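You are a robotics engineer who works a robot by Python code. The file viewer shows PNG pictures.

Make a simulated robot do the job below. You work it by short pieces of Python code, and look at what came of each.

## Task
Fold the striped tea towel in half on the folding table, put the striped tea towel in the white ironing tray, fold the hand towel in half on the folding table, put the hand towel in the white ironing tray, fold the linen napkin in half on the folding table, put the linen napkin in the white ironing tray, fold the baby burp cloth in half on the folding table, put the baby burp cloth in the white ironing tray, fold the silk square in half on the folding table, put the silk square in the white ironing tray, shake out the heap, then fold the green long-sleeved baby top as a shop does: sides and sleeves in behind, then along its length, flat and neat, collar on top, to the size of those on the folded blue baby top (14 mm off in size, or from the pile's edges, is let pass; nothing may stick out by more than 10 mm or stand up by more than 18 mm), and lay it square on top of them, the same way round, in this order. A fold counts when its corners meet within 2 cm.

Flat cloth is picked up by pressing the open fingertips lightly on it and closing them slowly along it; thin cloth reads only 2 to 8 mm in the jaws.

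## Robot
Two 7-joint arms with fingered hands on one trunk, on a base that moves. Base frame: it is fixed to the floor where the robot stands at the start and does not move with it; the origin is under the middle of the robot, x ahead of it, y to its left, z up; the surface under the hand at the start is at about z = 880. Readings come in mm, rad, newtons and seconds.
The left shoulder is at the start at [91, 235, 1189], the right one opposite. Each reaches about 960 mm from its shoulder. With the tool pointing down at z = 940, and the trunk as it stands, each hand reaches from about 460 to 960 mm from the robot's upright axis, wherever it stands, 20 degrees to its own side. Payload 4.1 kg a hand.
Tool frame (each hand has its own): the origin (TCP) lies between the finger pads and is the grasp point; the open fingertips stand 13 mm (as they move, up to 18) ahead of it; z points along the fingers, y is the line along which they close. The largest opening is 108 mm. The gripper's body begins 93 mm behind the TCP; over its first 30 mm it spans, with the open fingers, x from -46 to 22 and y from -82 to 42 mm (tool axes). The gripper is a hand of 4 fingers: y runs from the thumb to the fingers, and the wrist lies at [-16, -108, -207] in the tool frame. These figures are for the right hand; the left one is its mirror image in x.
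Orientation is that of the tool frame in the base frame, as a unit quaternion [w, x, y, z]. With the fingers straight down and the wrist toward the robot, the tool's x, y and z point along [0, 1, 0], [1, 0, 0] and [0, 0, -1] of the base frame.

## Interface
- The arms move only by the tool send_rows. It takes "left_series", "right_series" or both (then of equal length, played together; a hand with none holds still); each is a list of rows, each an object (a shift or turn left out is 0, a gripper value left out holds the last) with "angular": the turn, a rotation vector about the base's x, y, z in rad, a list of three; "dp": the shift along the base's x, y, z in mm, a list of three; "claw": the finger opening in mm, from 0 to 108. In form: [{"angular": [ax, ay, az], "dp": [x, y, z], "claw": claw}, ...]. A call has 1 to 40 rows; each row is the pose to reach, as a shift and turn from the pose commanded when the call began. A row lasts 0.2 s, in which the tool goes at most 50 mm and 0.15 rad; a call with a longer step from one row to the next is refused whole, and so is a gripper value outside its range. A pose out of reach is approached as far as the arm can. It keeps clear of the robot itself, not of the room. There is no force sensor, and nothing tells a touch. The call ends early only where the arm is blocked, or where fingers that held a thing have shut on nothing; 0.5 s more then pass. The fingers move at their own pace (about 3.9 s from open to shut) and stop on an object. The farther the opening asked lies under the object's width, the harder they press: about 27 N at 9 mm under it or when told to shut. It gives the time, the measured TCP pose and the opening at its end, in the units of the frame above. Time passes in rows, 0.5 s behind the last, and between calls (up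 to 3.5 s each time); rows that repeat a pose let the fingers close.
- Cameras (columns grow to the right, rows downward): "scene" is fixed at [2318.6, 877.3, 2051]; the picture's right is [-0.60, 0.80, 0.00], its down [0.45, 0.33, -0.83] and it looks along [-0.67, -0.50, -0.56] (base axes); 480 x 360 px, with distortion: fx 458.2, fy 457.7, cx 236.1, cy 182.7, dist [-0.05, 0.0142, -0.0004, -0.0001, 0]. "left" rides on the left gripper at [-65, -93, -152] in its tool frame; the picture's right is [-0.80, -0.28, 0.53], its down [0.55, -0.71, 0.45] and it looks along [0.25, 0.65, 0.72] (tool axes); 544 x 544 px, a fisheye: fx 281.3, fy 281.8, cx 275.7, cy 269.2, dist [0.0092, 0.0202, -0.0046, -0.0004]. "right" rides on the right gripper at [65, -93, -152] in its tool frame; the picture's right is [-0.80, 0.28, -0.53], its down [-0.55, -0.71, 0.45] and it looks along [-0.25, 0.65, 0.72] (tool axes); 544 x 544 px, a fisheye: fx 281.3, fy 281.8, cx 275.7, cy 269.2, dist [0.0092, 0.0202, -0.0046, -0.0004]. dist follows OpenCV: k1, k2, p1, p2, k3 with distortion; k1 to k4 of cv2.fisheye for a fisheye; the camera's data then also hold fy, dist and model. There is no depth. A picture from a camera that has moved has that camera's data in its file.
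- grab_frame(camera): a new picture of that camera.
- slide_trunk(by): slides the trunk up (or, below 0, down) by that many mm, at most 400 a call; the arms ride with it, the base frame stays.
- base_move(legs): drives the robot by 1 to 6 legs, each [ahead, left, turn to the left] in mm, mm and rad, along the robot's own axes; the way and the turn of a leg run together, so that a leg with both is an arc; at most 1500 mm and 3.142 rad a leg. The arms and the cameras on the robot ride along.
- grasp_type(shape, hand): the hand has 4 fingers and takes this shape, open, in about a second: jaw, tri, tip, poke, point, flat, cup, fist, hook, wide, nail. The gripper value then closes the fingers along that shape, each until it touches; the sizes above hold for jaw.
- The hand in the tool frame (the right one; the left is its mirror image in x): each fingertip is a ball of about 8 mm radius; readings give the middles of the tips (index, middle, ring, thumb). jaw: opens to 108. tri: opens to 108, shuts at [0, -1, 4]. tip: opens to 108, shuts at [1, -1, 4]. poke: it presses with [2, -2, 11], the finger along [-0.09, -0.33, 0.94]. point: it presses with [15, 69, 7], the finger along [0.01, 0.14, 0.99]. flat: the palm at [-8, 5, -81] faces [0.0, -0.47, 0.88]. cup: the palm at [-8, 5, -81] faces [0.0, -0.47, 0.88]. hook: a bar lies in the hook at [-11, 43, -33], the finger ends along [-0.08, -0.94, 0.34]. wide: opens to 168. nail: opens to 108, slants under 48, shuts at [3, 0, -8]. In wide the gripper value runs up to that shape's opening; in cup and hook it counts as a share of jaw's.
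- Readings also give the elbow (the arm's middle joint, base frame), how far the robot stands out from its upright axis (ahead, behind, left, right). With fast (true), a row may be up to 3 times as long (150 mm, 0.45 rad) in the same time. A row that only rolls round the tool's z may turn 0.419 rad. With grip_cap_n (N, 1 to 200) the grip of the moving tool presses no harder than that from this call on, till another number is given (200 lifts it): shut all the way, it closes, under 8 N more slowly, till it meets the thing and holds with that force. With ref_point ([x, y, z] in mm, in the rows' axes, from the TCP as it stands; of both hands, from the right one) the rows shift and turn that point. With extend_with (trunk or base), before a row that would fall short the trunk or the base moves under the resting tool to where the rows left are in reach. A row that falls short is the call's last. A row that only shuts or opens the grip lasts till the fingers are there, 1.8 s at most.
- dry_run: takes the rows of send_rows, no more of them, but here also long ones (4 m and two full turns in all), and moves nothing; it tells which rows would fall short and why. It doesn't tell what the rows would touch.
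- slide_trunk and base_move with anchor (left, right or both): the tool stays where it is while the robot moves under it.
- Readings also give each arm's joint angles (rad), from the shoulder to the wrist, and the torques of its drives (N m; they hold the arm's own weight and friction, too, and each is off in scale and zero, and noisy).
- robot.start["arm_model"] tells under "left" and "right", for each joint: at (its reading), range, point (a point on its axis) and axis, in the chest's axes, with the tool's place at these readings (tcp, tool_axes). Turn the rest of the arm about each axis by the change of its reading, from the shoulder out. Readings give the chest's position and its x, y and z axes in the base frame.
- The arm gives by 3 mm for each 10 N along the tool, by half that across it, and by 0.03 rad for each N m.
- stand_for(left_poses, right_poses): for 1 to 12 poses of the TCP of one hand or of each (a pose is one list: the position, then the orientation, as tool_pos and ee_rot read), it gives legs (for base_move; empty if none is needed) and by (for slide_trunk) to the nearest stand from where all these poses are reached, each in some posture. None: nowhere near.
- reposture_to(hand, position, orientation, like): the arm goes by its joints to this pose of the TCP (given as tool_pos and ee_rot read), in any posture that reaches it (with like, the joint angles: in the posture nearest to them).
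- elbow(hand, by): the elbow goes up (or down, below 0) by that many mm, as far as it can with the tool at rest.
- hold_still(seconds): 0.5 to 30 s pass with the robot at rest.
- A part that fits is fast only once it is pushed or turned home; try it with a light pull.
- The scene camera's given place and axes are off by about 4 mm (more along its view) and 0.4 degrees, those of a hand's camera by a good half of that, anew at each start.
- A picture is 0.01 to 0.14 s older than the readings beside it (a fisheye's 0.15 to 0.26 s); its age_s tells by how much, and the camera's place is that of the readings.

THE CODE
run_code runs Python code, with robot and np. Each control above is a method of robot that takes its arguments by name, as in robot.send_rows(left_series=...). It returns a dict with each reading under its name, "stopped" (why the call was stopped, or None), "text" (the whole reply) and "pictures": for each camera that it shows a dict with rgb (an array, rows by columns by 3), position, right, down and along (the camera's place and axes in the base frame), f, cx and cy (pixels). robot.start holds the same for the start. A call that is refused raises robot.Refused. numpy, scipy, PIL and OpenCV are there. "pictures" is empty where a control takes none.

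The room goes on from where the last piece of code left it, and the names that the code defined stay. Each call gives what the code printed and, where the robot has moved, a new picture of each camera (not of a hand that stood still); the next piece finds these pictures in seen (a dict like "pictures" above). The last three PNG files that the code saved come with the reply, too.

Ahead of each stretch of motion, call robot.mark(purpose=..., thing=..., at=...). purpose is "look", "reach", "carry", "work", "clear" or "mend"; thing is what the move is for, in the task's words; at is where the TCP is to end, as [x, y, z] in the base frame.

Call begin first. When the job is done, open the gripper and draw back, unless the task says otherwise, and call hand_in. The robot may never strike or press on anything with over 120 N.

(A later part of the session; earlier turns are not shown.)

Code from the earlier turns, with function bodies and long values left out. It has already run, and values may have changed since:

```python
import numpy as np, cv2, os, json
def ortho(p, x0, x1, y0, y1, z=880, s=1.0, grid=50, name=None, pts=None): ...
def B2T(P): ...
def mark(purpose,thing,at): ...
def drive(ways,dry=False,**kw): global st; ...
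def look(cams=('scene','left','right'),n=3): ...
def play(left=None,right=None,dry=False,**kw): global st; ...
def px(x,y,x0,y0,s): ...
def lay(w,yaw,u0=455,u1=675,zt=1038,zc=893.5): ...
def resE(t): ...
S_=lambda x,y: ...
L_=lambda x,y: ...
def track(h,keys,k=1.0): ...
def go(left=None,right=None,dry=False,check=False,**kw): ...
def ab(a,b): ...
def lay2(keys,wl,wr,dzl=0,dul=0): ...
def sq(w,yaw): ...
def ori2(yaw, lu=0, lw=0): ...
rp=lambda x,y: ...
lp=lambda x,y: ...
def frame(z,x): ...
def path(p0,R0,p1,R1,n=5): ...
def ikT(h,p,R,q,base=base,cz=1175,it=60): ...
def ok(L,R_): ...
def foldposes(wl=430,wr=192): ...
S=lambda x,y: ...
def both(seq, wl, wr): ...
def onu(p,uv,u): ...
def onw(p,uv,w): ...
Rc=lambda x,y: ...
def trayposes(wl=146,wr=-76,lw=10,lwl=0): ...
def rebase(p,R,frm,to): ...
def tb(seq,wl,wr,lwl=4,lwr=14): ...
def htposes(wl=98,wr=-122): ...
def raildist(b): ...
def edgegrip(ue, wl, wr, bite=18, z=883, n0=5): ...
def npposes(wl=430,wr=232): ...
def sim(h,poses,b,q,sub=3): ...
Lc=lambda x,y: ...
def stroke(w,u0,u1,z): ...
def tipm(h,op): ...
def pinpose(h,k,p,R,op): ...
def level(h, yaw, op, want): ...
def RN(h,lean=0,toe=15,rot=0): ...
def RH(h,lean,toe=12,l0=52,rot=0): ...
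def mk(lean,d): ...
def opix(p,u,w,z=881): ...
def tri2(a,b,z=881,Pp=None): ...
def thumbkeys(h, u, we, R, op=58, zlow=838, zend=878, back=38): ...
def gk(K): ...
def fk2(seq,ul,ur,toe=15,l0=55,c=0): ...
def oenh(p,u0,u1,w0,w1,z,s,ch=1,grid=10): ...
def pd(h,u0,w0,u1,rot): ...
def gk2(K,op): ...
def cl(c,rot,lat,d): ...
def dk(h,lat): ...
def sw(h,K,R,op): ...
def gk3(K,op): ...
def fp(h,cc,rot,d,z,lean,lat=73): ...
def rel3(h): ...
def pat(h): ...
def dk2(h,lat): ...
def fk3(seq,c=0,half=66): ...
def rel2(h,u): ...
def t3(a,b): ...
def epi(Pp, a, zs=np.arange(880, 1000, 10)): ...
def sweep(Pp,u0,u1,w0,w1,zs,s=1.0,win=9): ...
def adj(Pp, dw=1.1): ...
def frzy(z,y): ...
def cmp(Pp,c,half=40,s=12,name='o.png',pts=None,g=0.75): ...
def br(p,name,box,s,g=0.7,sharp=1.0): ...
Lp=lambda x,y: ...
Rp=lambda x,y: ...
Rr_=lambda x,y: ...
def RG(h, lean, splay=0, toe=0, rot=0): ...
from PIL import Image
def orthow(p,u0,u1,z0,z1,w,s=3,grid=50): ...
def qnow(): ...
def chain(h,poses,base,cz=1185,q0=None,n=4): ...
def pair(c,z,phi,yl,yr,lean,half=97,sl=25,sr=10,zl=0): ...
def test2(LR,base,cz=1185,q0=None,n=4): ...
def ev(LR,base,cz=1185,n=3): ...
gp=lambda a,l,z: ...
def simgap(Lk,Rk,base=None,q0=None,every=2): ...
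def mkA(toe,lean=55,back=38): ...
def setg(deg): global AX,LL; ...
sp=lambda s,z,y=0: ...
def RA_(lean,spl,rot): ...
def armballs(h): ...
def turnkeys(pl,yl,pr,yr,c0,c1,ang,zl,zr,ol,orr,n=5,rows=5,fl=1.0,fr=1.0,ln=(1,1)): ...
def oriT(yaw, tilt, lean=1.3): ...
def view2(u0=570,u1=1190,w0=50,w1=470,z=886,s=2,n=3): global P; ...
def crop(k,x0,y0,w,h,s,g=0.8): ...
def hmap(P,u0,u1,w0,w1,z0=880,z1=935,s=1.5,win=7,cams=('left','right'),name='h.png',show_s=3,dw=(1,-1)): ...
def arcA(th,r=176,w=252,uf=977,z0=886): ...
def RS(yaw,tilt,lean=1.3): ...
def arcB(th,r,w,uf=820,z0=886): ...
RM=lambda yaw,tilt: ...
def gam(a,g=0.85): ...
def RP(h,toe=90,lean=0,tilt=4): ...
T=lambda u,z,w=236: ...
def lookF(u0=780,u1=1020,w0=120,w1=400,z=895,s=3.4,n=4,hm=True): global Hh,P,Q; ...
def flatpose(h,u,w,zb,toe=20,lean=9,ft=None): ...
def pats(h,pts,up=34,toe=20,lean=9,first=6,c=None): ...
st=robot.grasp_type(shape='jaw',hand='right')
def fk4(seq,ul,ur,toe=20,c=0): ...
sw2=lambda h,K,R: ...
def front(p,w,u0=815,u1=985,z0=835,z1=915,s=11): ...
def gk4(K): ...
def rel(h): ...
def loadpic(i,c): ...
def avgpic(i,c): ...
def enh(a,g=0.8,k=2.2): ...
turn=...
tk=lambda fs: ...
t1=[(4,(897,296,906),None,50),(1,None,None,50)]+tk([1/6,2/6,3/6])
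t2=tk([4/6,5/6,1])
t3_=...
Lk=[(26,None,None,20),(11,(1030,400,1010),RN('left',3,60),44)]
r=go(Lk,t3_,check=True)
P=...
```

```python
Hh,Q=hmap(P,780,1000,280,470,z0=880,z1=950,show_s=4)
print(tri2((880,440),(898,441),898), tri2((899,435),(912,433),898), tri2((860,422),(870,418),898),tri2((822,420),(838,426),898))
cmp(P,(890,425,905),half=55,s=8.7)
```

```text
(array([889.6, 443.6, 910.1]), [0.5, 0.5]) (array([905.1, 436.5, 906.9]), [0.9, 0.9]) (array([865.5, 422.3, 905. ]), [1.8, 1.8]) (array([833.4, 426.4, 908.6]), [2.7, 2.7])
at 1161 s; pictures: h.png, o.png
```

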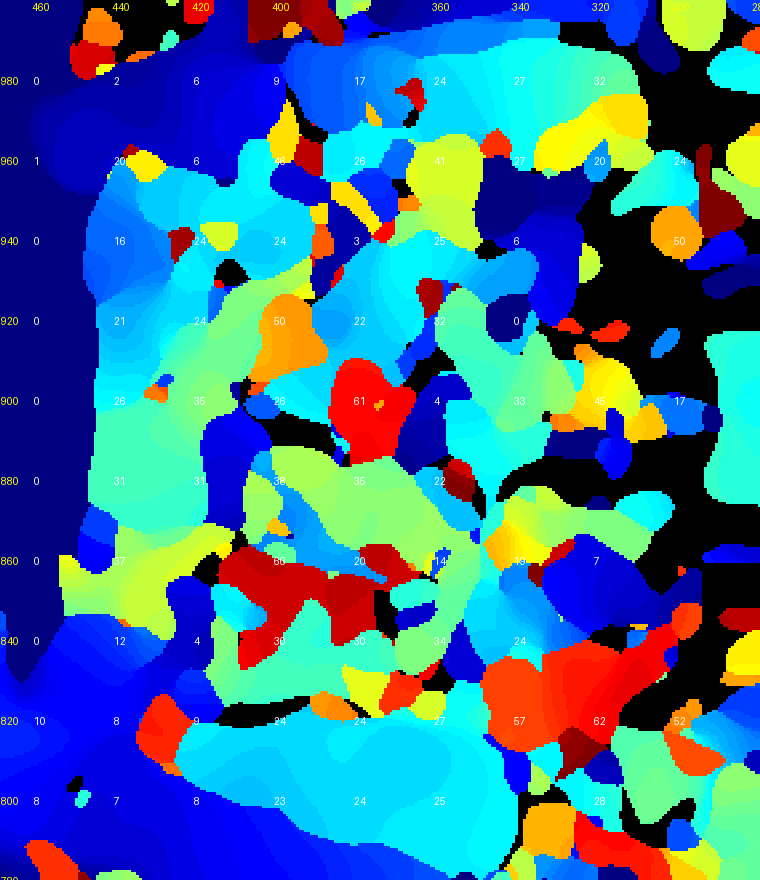

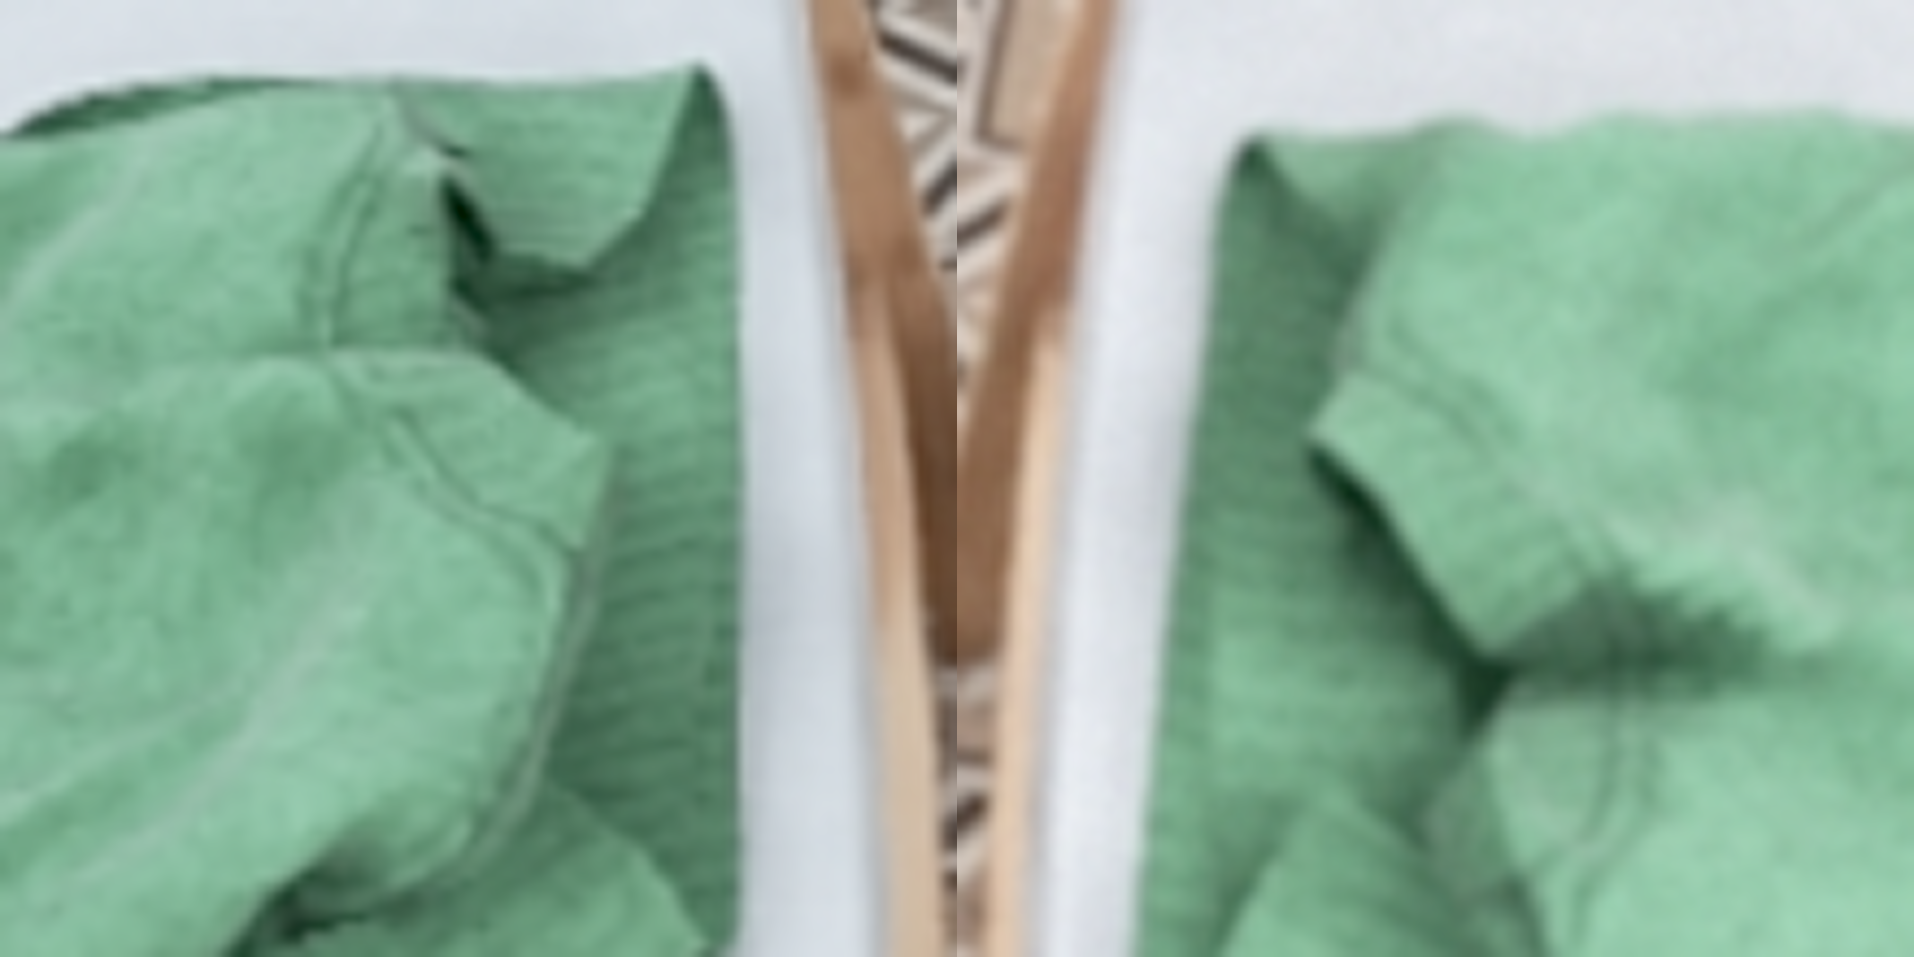

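```python
mark('mend','green baby top',(900,425,905))
drive([(885,950,-90)])
Rl=RH('left',40,toe=15,l0=55); op=50
T=lambda w,z,o,u=899: pinpose('left',3,(u,w,z),Rl,o)
Lk=[(9,T(478,925,op),Rl,op),(3,T(466,898,op),None,op),(4,T(430,898,op),None,op),(9,T(429,903,0),None,0),(3,None,None,0)]
a=[(3,(902,410,945),RH('left',32,toe=15,l0=55),0),(3,(906,365,995),RH('left',18,toe=15,l0=55),0),(3,(912,305,1010),RH('left',2,toe=15,l0=55),0),(3,(918,245,985),RH('left',-15,toe=15,l0=55),0),(3,(922,205,945),RH('left',-28,toe=15,l0=55),0),(3,(925,188,908),RH('left',-32,toe=15,l0=55),0)]
print(ok(Lk+a,None),simgap(Lk+a,None))
r=go(Lk,None,check=True,grip_cap_n=10)
if r:
    P=look(n=2); Image.fromarray(np.hstack([crop('left',130,170,300,300,3.2),crop('right',30,130,300,300,3.2)])).save('a.png')
```

```text
leg [ 46.24 -14.21   0.  ] least distance to the table 474.0
t 1162.4 stopped None base [881.1 950.9 -90.1] chest z 1193.8
  left [1016.5  354.7 1010.7] off cmd [0. 0. 0.] rot 0.000 open 43.4 q [ 1.67  1.23 -1.74  2.16  1.47 -0.51  0.31]
  right [ 756.8  354.  1011. ] off cmd [0. 0. 0.] rot 0.000 open 43.9 q [ 2.06  1.07 -2.44  1.97  0.06  0.14  1.75]
OK ('err', 0, 'mg', np.float64(0.06), 'min gap', 95, 'lowest elbow', 923)
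t 1169.7 stopped None base [881.1 951.1 -90.1] chest z 1193.8
  left [898.4 424.  911. ] off cmd [-0.9  0.1 -0. ] rot 0.006 open 0.0 q [ 0.77  0.69 -1.54  2.23 -0.61 -1.45  1.7 ]
  right [ 756.4  353.9 1010.8] off cmd [-0.4 -0.1 -0.2] rot 0.000 open 43.9 q [ 2.06  1.07 -2.44  1.96  0.06  0.14  1.75]
at 1170 s; pictures: scene, right, left, a.png
```

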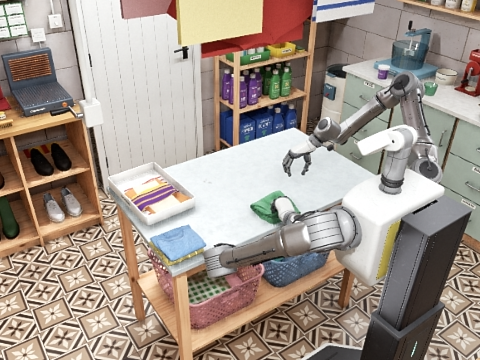

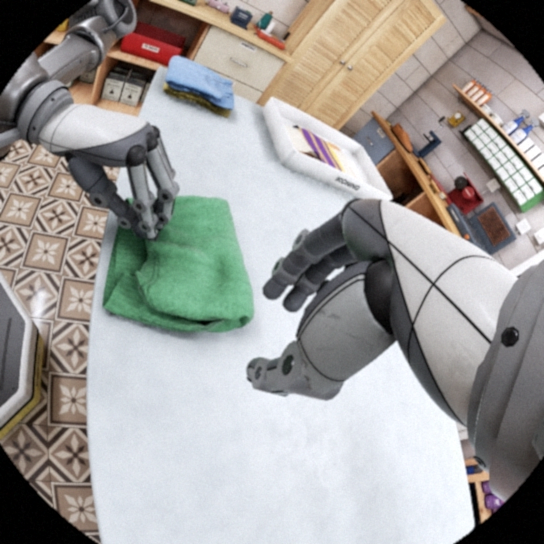

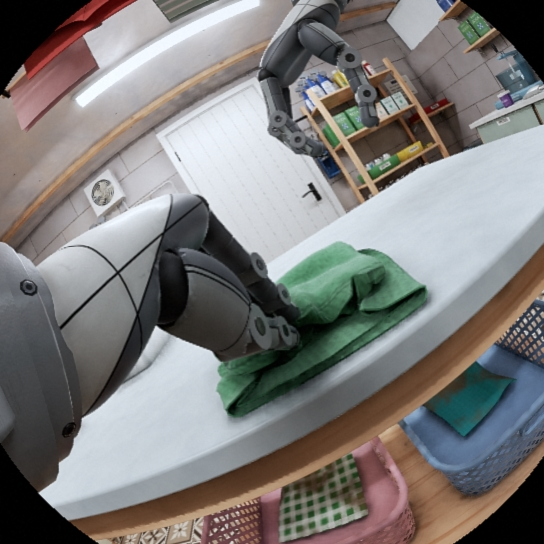

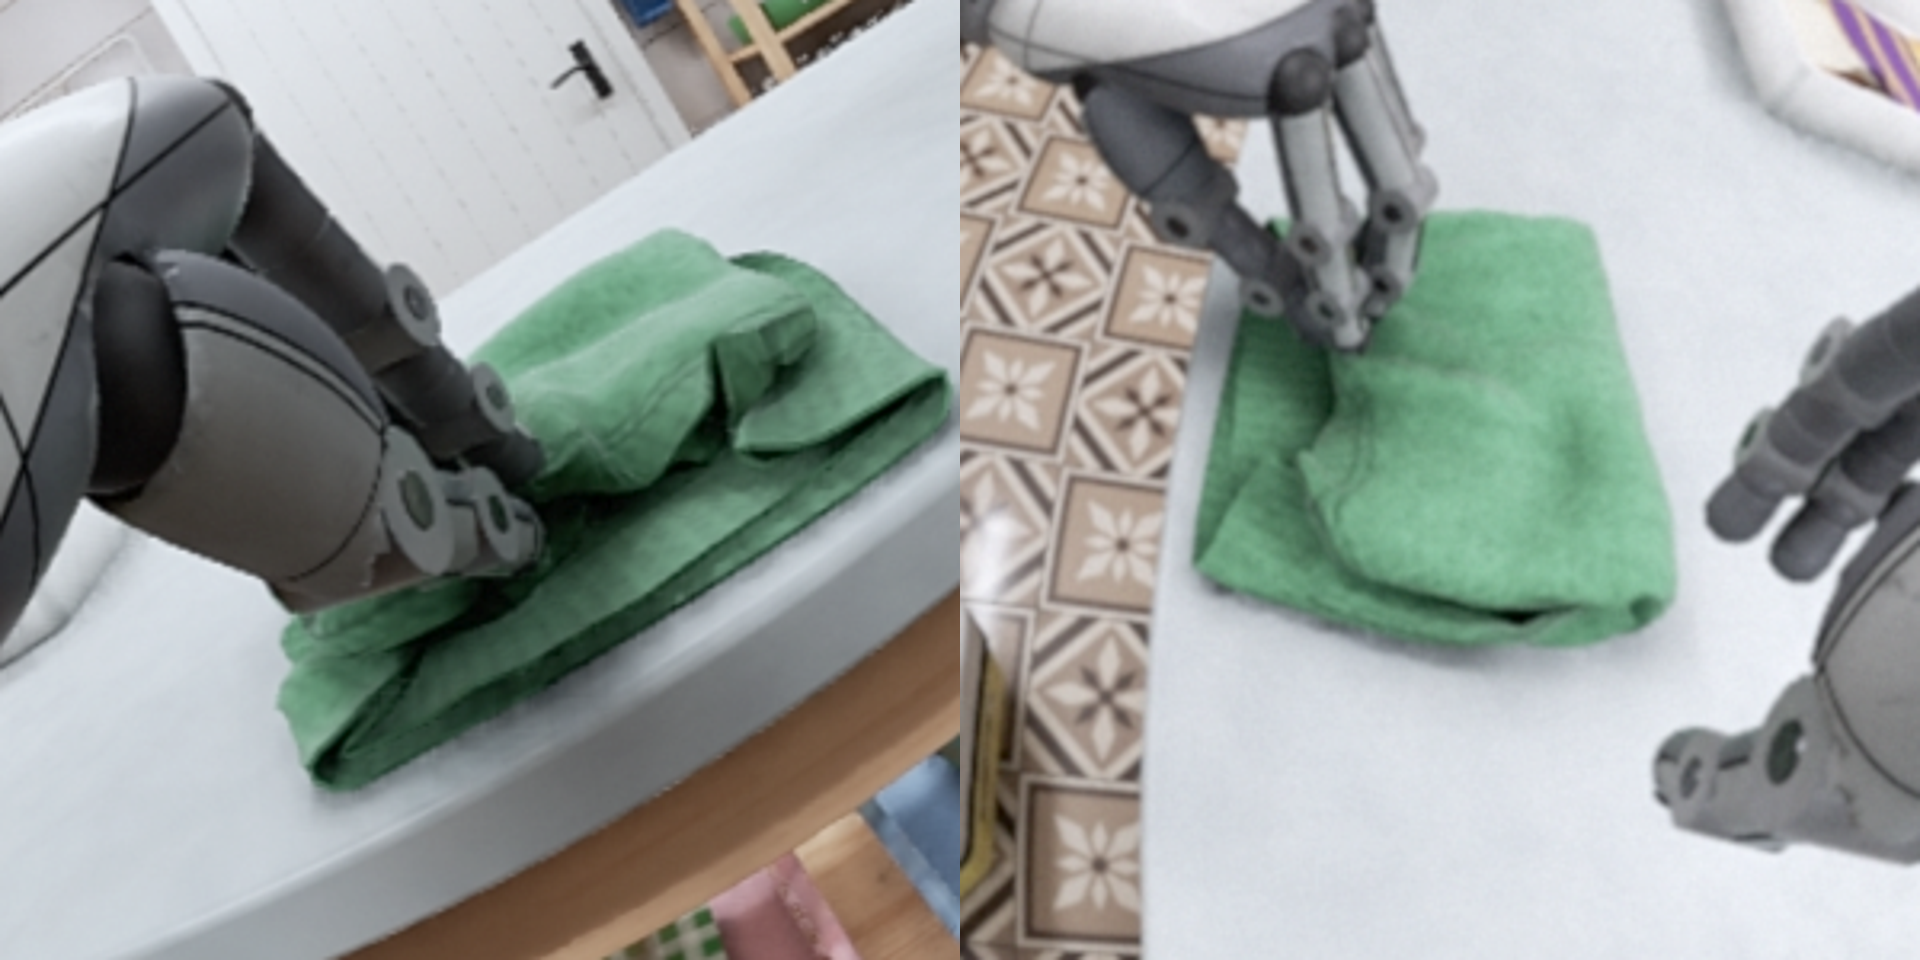

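```python
print(np.round(B2T(st['left_elbow'])),np.round(B2T(st['right_elbow'])))
Rl=RN('left',4,20)
Lk=[(3,(900,434,935),None,14),(8,(897,402,942),Rl,56),(3,(897,402,912),None,56),(1,None,None,56),(11,None,None,0),(3,None,None,0)]
print(ok(Lk,None),simgap(Lk,None))
mark('mend','green baby top',(897,402,912))
r=go(Lk,None,check=True,grip_cap_n=10)
if r:
    print(np.round(B2T(st['left_elbow'])))
    P=look(n=2); Image.fromarray(np.hstack([crop('left',130,170,300,300,3.2),crop('right',30,130,300,300,3.2)])).save('a.png')
```

```text
[1309.  610.  985.] [ 446.  596. 1409.]
OK ('err', 0, 'mg', np.float64(0.16), 'min gap', 82, 'lowest elbow', 948)
t 1177.5 stopped None base [881.1 951.1 -90.1] chest z 1194.3
  left [896.7 402.8 912.2] off cmd [-0.3  0.8  0.2] rot 0.005 open 10.5 q [ 1.06  0.72 -1.32  2.27  0.46 -1.45  1.41]
  right [ 756.4  353.9 1010.8] off cmd [-0.4 -0.1 -0.2] rot 0.000 open 43.9 q [ 2.06  1.07 -2.44  1.96  0.06  0.14  1.75]
[1292.  543. 1081.]
at 1178 s; pictures: scene, left, a.png
```

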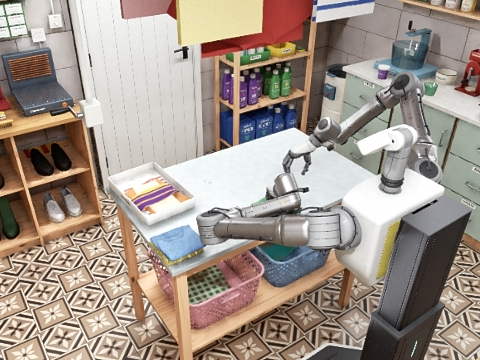

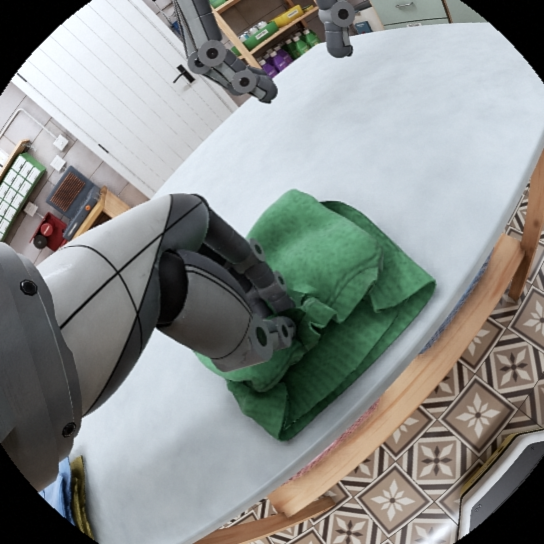

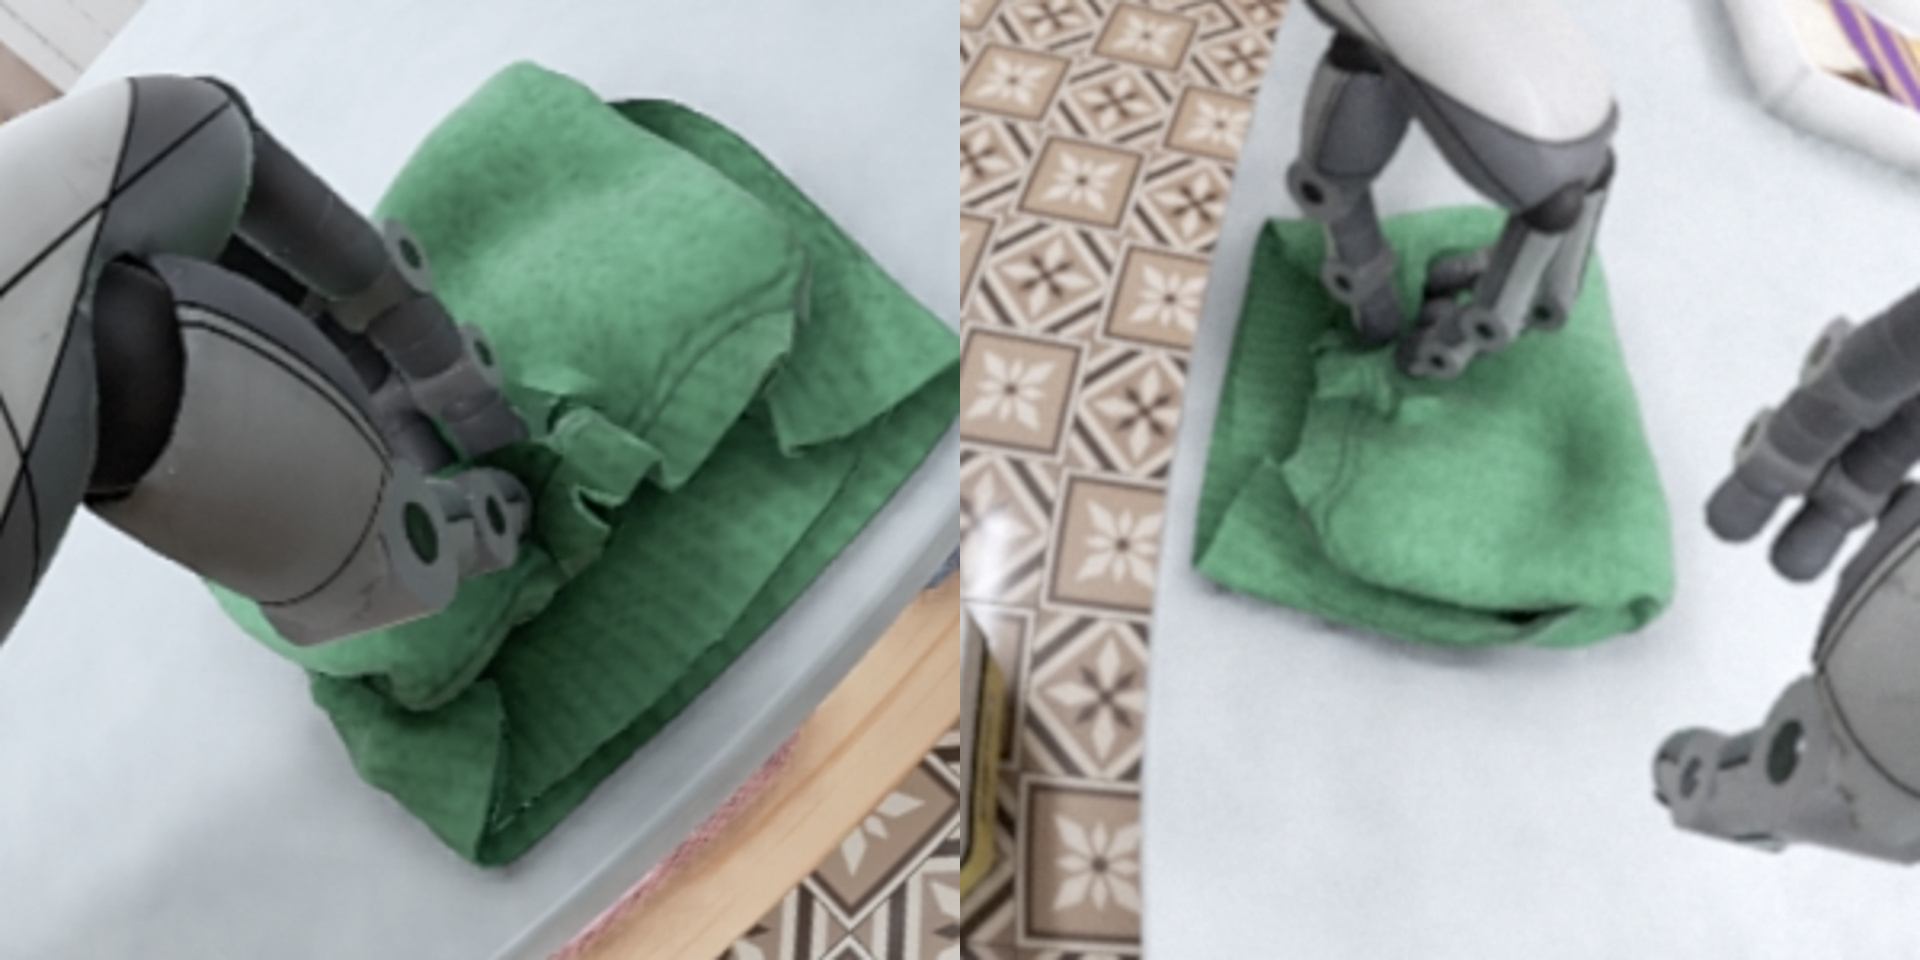

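```python
Lk=[(3,(898,388,955),RN('left',0,20),0),(3,(902,345,995),RN('left',-6,20),0),(3,(908,295,1000),RN('left',-12,20),0),(3,(914,245,975),RN('left',-20,20),0),(3,(918,212,935),RN('left',-25,20),0)]
Rk=[(15,(740,330,1020),RN('right',3,60),44)]
print(ok(Lk,Rk),simgap(Lk,Rk))
mark('mend','green baby top',(918,195,905))
r=go(Lk,Rk,check=True)
if r:
    print(np.round(B2T(st['left_elbow'])))
    P=look(n=2); Image.fromarray(np.hstack([crop('left',0,0,544,544,1.8),crop('right',0,0,544,544,1.8)])).save('a.png')
```

```text
OK ('err', 0, 'mg', np.float64(0.19), 'min gap', 63, 'lowest elbow', 1092)
t 1182.5 stopped None base [881.1 951.1 -90.1] chest z 1194.5
  left [917.8 211.8 934.8] off cmd [-0.2 -0.2 -0.2] rot 0.002 open 9.3 q [ 1.39  0.46 -1.2   1.21  1.31 -1.4   0.66]
  right [ 740.3  329.6 1019.5] off cmd [ 0.3 -0.4 -0.5] rot 0.005 open 43.9 q [ 2.06  1.07 -2.45  1.88  0.08  0.23  1.73]
[1162.  482. 1167.]
at 1184 s; pictures: scene, right, left, a.png
```

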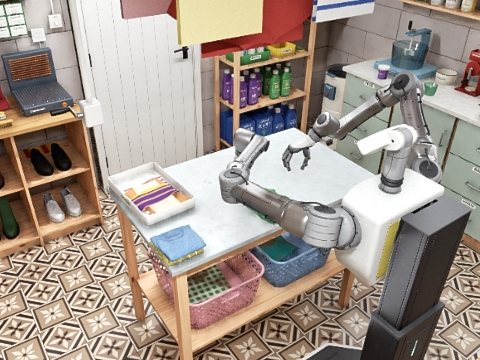

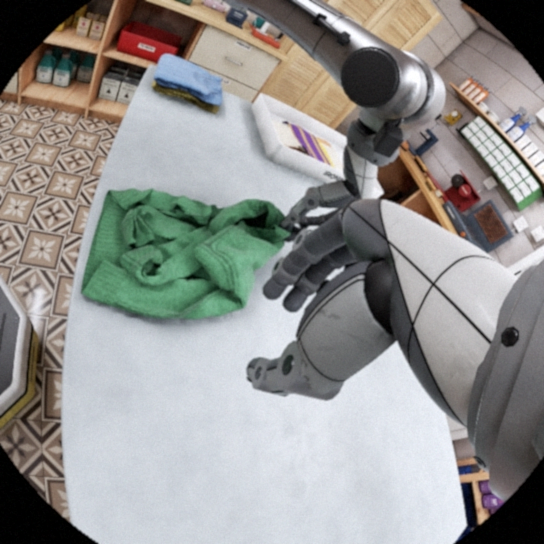

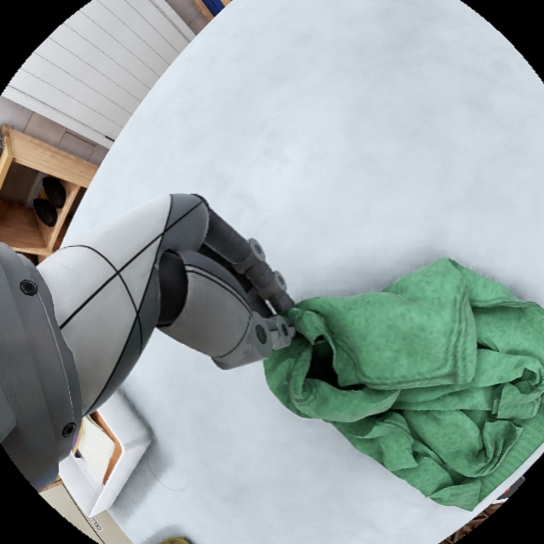

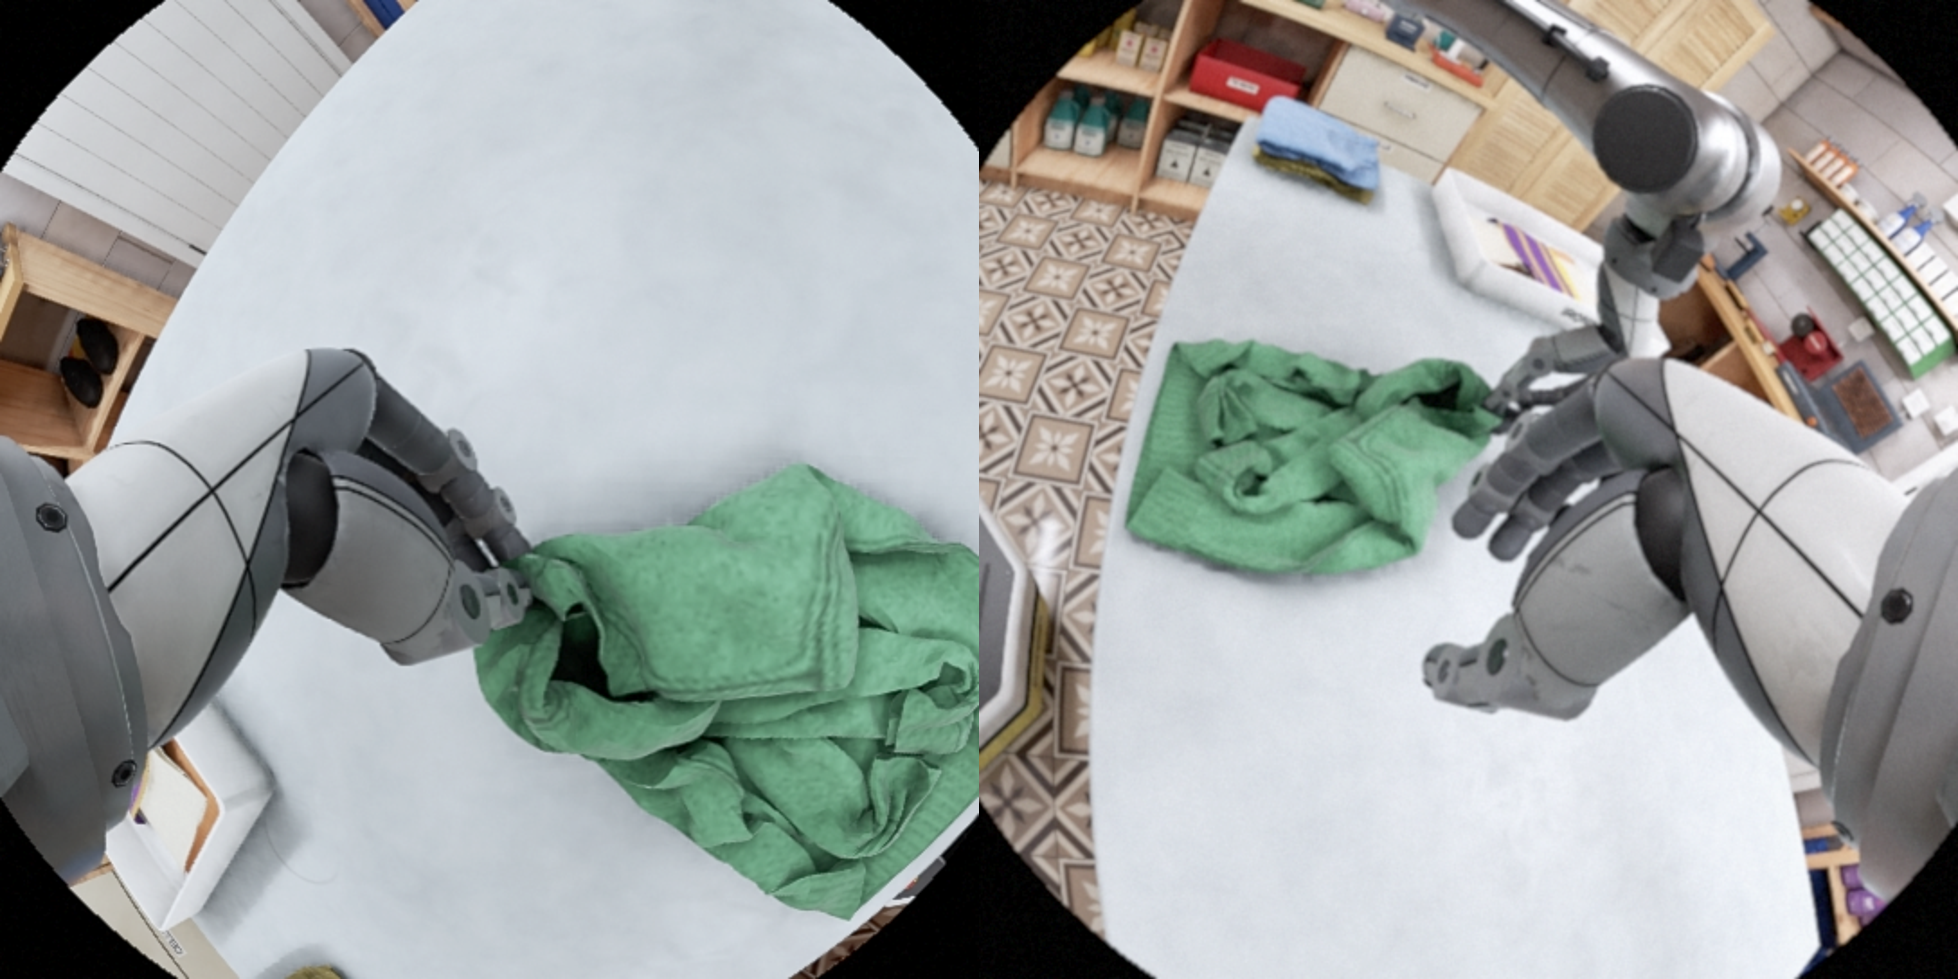

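```python
Lk=[(5,(918,188,908),RN('left',-6,20),0),(7,(912,174,908),None,46),(3,(912,170,955),None,46),(9,(1030,340,1020),RN('left',3,60),20)]
Rk=[(15,None,None,44),(9,None,None,20)]
print(ok(Lk,Rk),simgap(Lk,Rk))
mark('mend','green baby top',(918,188,908))
r=go(Lk,Rk,check=True)
if r:
    P=look(n=4)
    Image.fromarray(gam(np.hstack([ortho(P[k],760,1020,150,490,898,2.8,grid=20) for k in('left','right')]))).save('o.png')
    Hh,Q=hmap(P,770,1010,160,480,z0=880,z1=950)
    Image.fromarray(np.hstack([enh(crop('left',230,150,300,250,3.2),1,1.5),enh(crop('right',30,150,300,250,3.2),1,1.5)])).save('a.png')
```

```text
OK ('err', 0, 'mg', np.float64(0.24), 'min gap', 66, 'lowest elbow', 1130)
t 1189.8 stopped None base [881.1 951.1 -90.1] chest z 1193.1
  left [1030.7  340.5 1020.3] off cmd [0.7 0.5 0.3] rot 0.001 open 19.9 q [ 1.13  1.15 -0.97  2.1   1.47 -0.96  0.15]
  right [ 740.5  330.3 1019.7] off cmd [ 0.5  0.3 -0.3] rot 0.005 open 21.3 q [ 2.06  1.07 -2.45  1.88  0.08  0.23  1.73]
at 1190 s; pictures: scene, right, left, o.png, h.png, a.png
```

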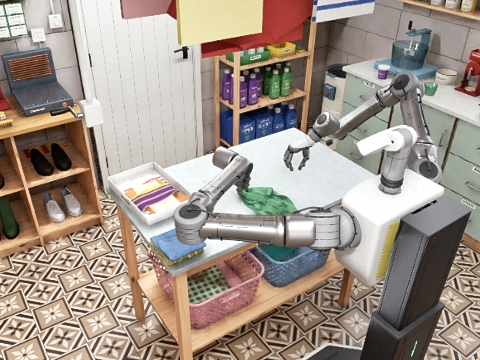

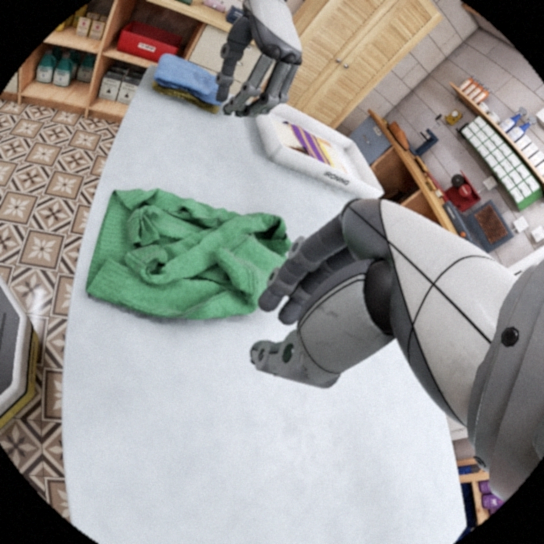

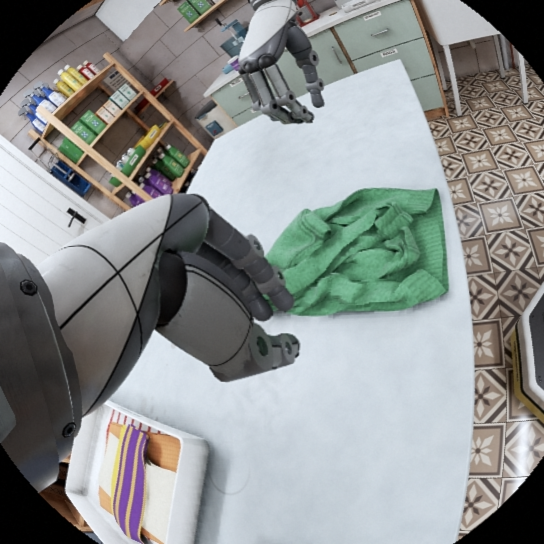

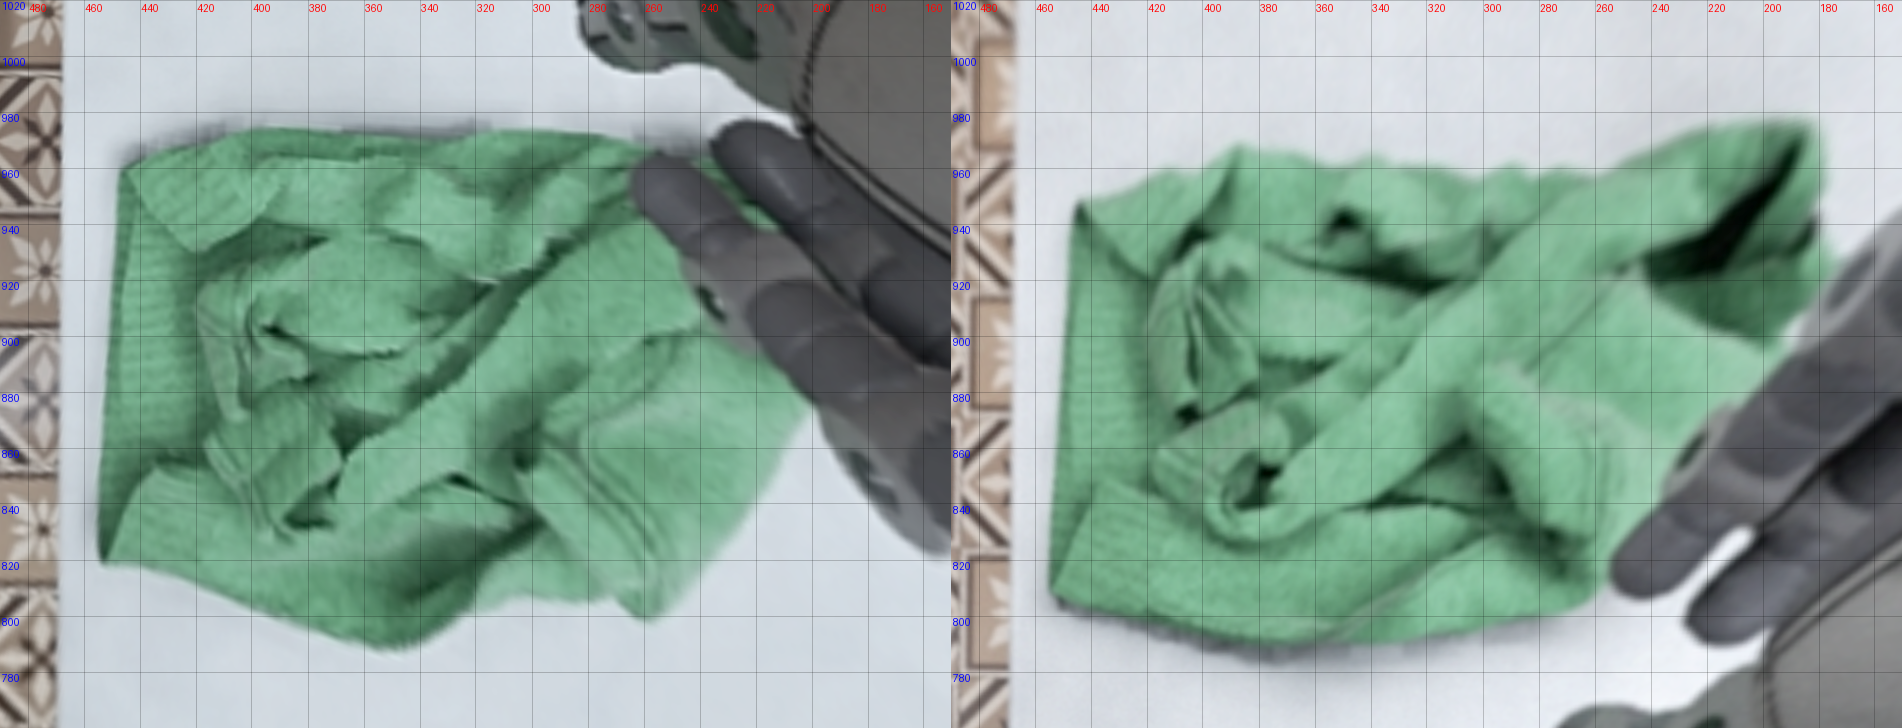

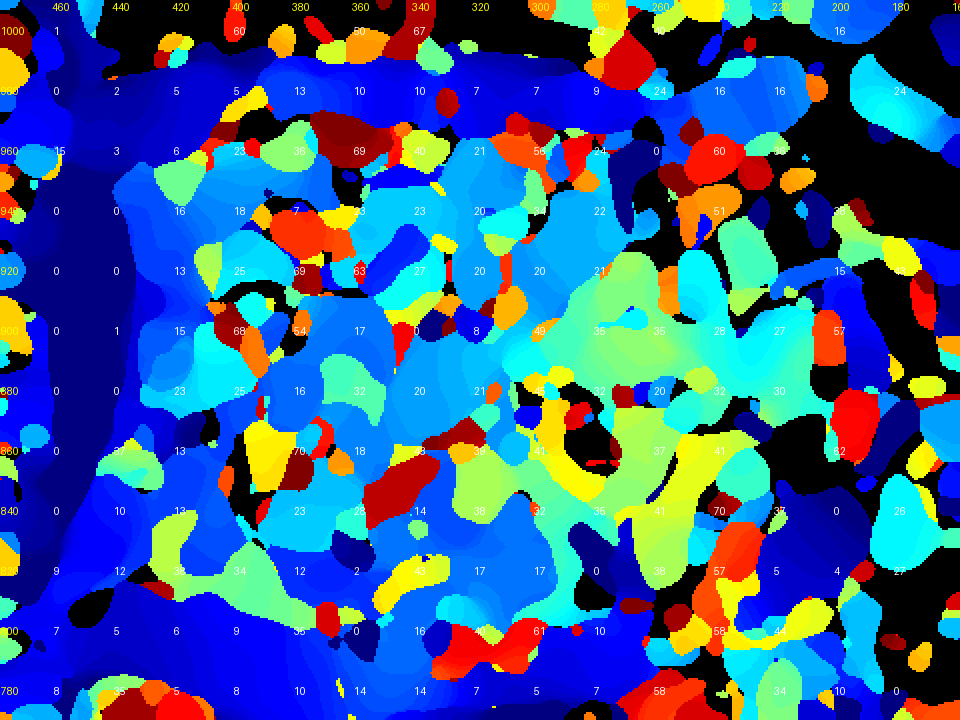

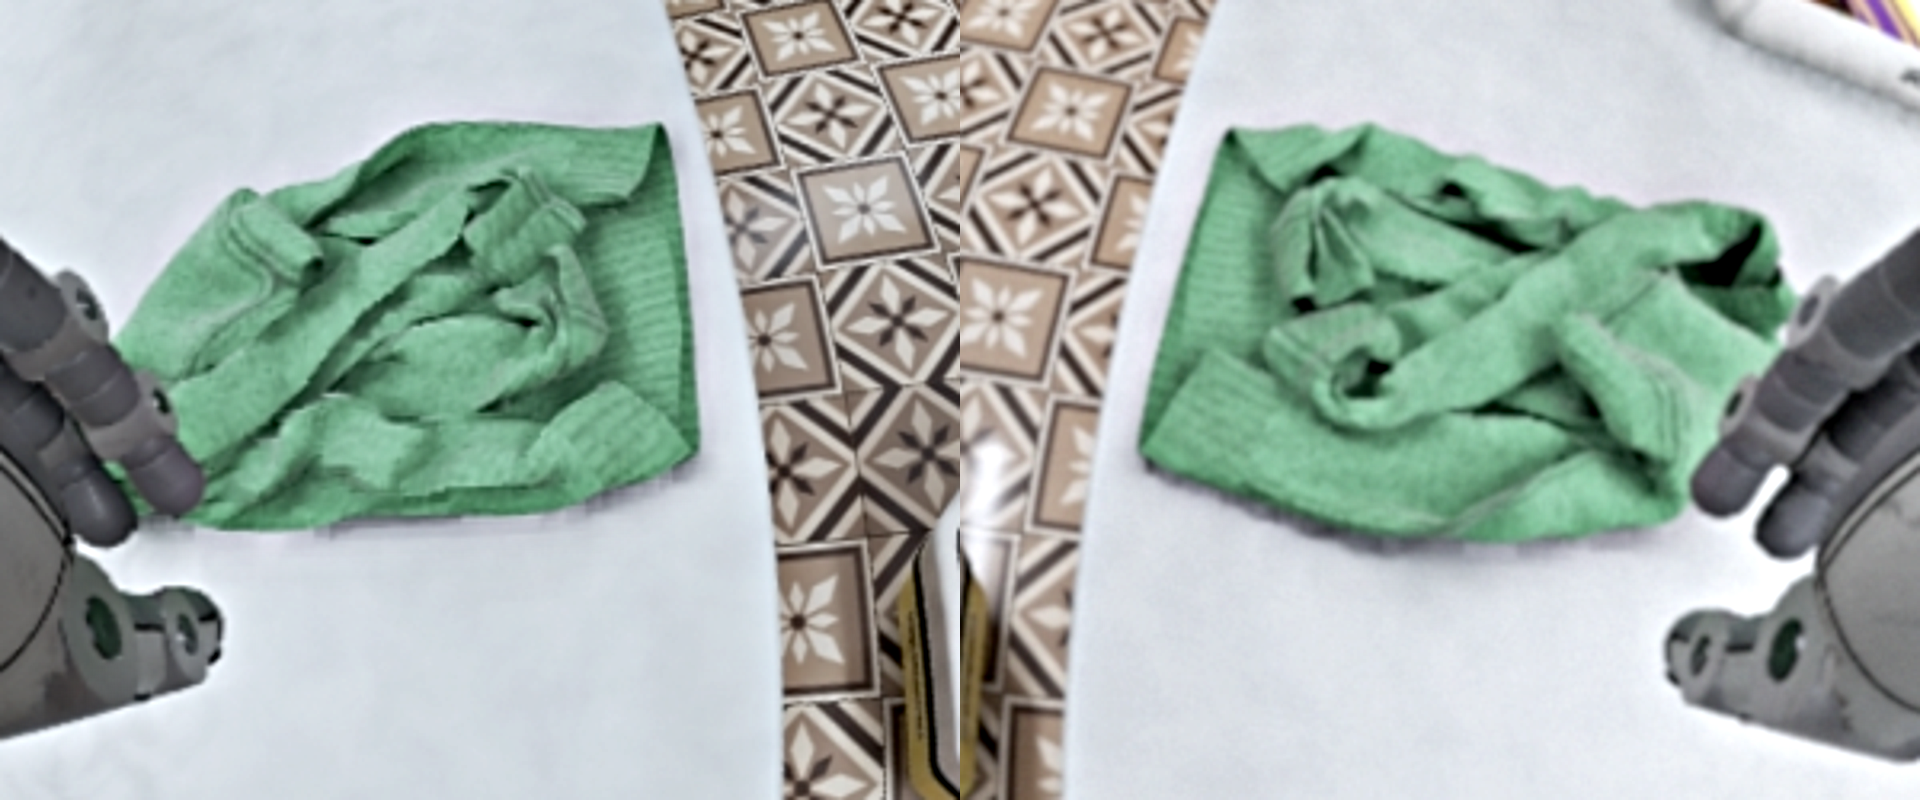

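```python
Rl=RN('left',2,18)
Lk=[(10,(849,392,950),Rl,54),(4,(849,392,906),None,54),(1,None,None,54),(11,None,None,0),(3,None,None,0)]
Rk=[(10,(660,340,1020),RN('right',3,50),40)]
print(ok(Lk,Rk),simgap(Lk,Rk))
mark('mend','green baby top',(849,392,906))
r=go(Lk,Rk,check=True,grip_cap_n=8)
if r and st['left_opening']>1.0:
    Lk=[(4,(865,378,960),RN('left',2,18),0),(4,(930,340,1005),RN('left',2,10),0)]
    print(simgap(Lk,None)); r=go(Lk,None,check=True)
P=look(n=2); Image.fromarray(np.hstack([crop('left',0,0,544,544,1.8),crop('right',0,0,544,544,1.8)])).save('a.png')
```

```text
OK ('err', 0, 'mg', np.float64(0.24), 'min gap', 129, 'lowest elbow', 1071)
t 1197.3 stopped None base [881.1 951.1 -90.1] chest z 1193.4
  left [849.2 391.8 905.5] off cmd [ 0.2 -0.2 -0.5] rot 0.004 open 9.0 q [ 1.07  0.57 -1.29  2.14  0.5  -1.52  1.41]
  right [ 659.7  340.2 1019.5] off cmd [-0.3  0.2 -0.5] rot 0.006 open 40.1 q [ 2.12  1.22 -2.58  1.94  0.06  0.19  1.75]
('err', 0, 'mg', np.float64(0.26), 'min gap', 141, 'lowest elbow', 1068)
t 1199.4 stopped None base [881.1 951.1 -90.1] chest z 1193.8
  left [ 930.7  339.9 1004.7] off cmd [ 0.7 -0.1 -0.3] rot 0.005 open 6.2 q [ 1.17  0.76 -1.09  2.18  0.74 -1.59  1.37]
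  right [ 660.1  340.2 1019.6] off cmd [ 0.1  0.2 -0.4] rot 0.006 open 40.1 q [ 2.12  1.22 -2.58  1.94  0.06  0.19  1.75]
at 1200 s; pictures: scene, right, left, a.png
```

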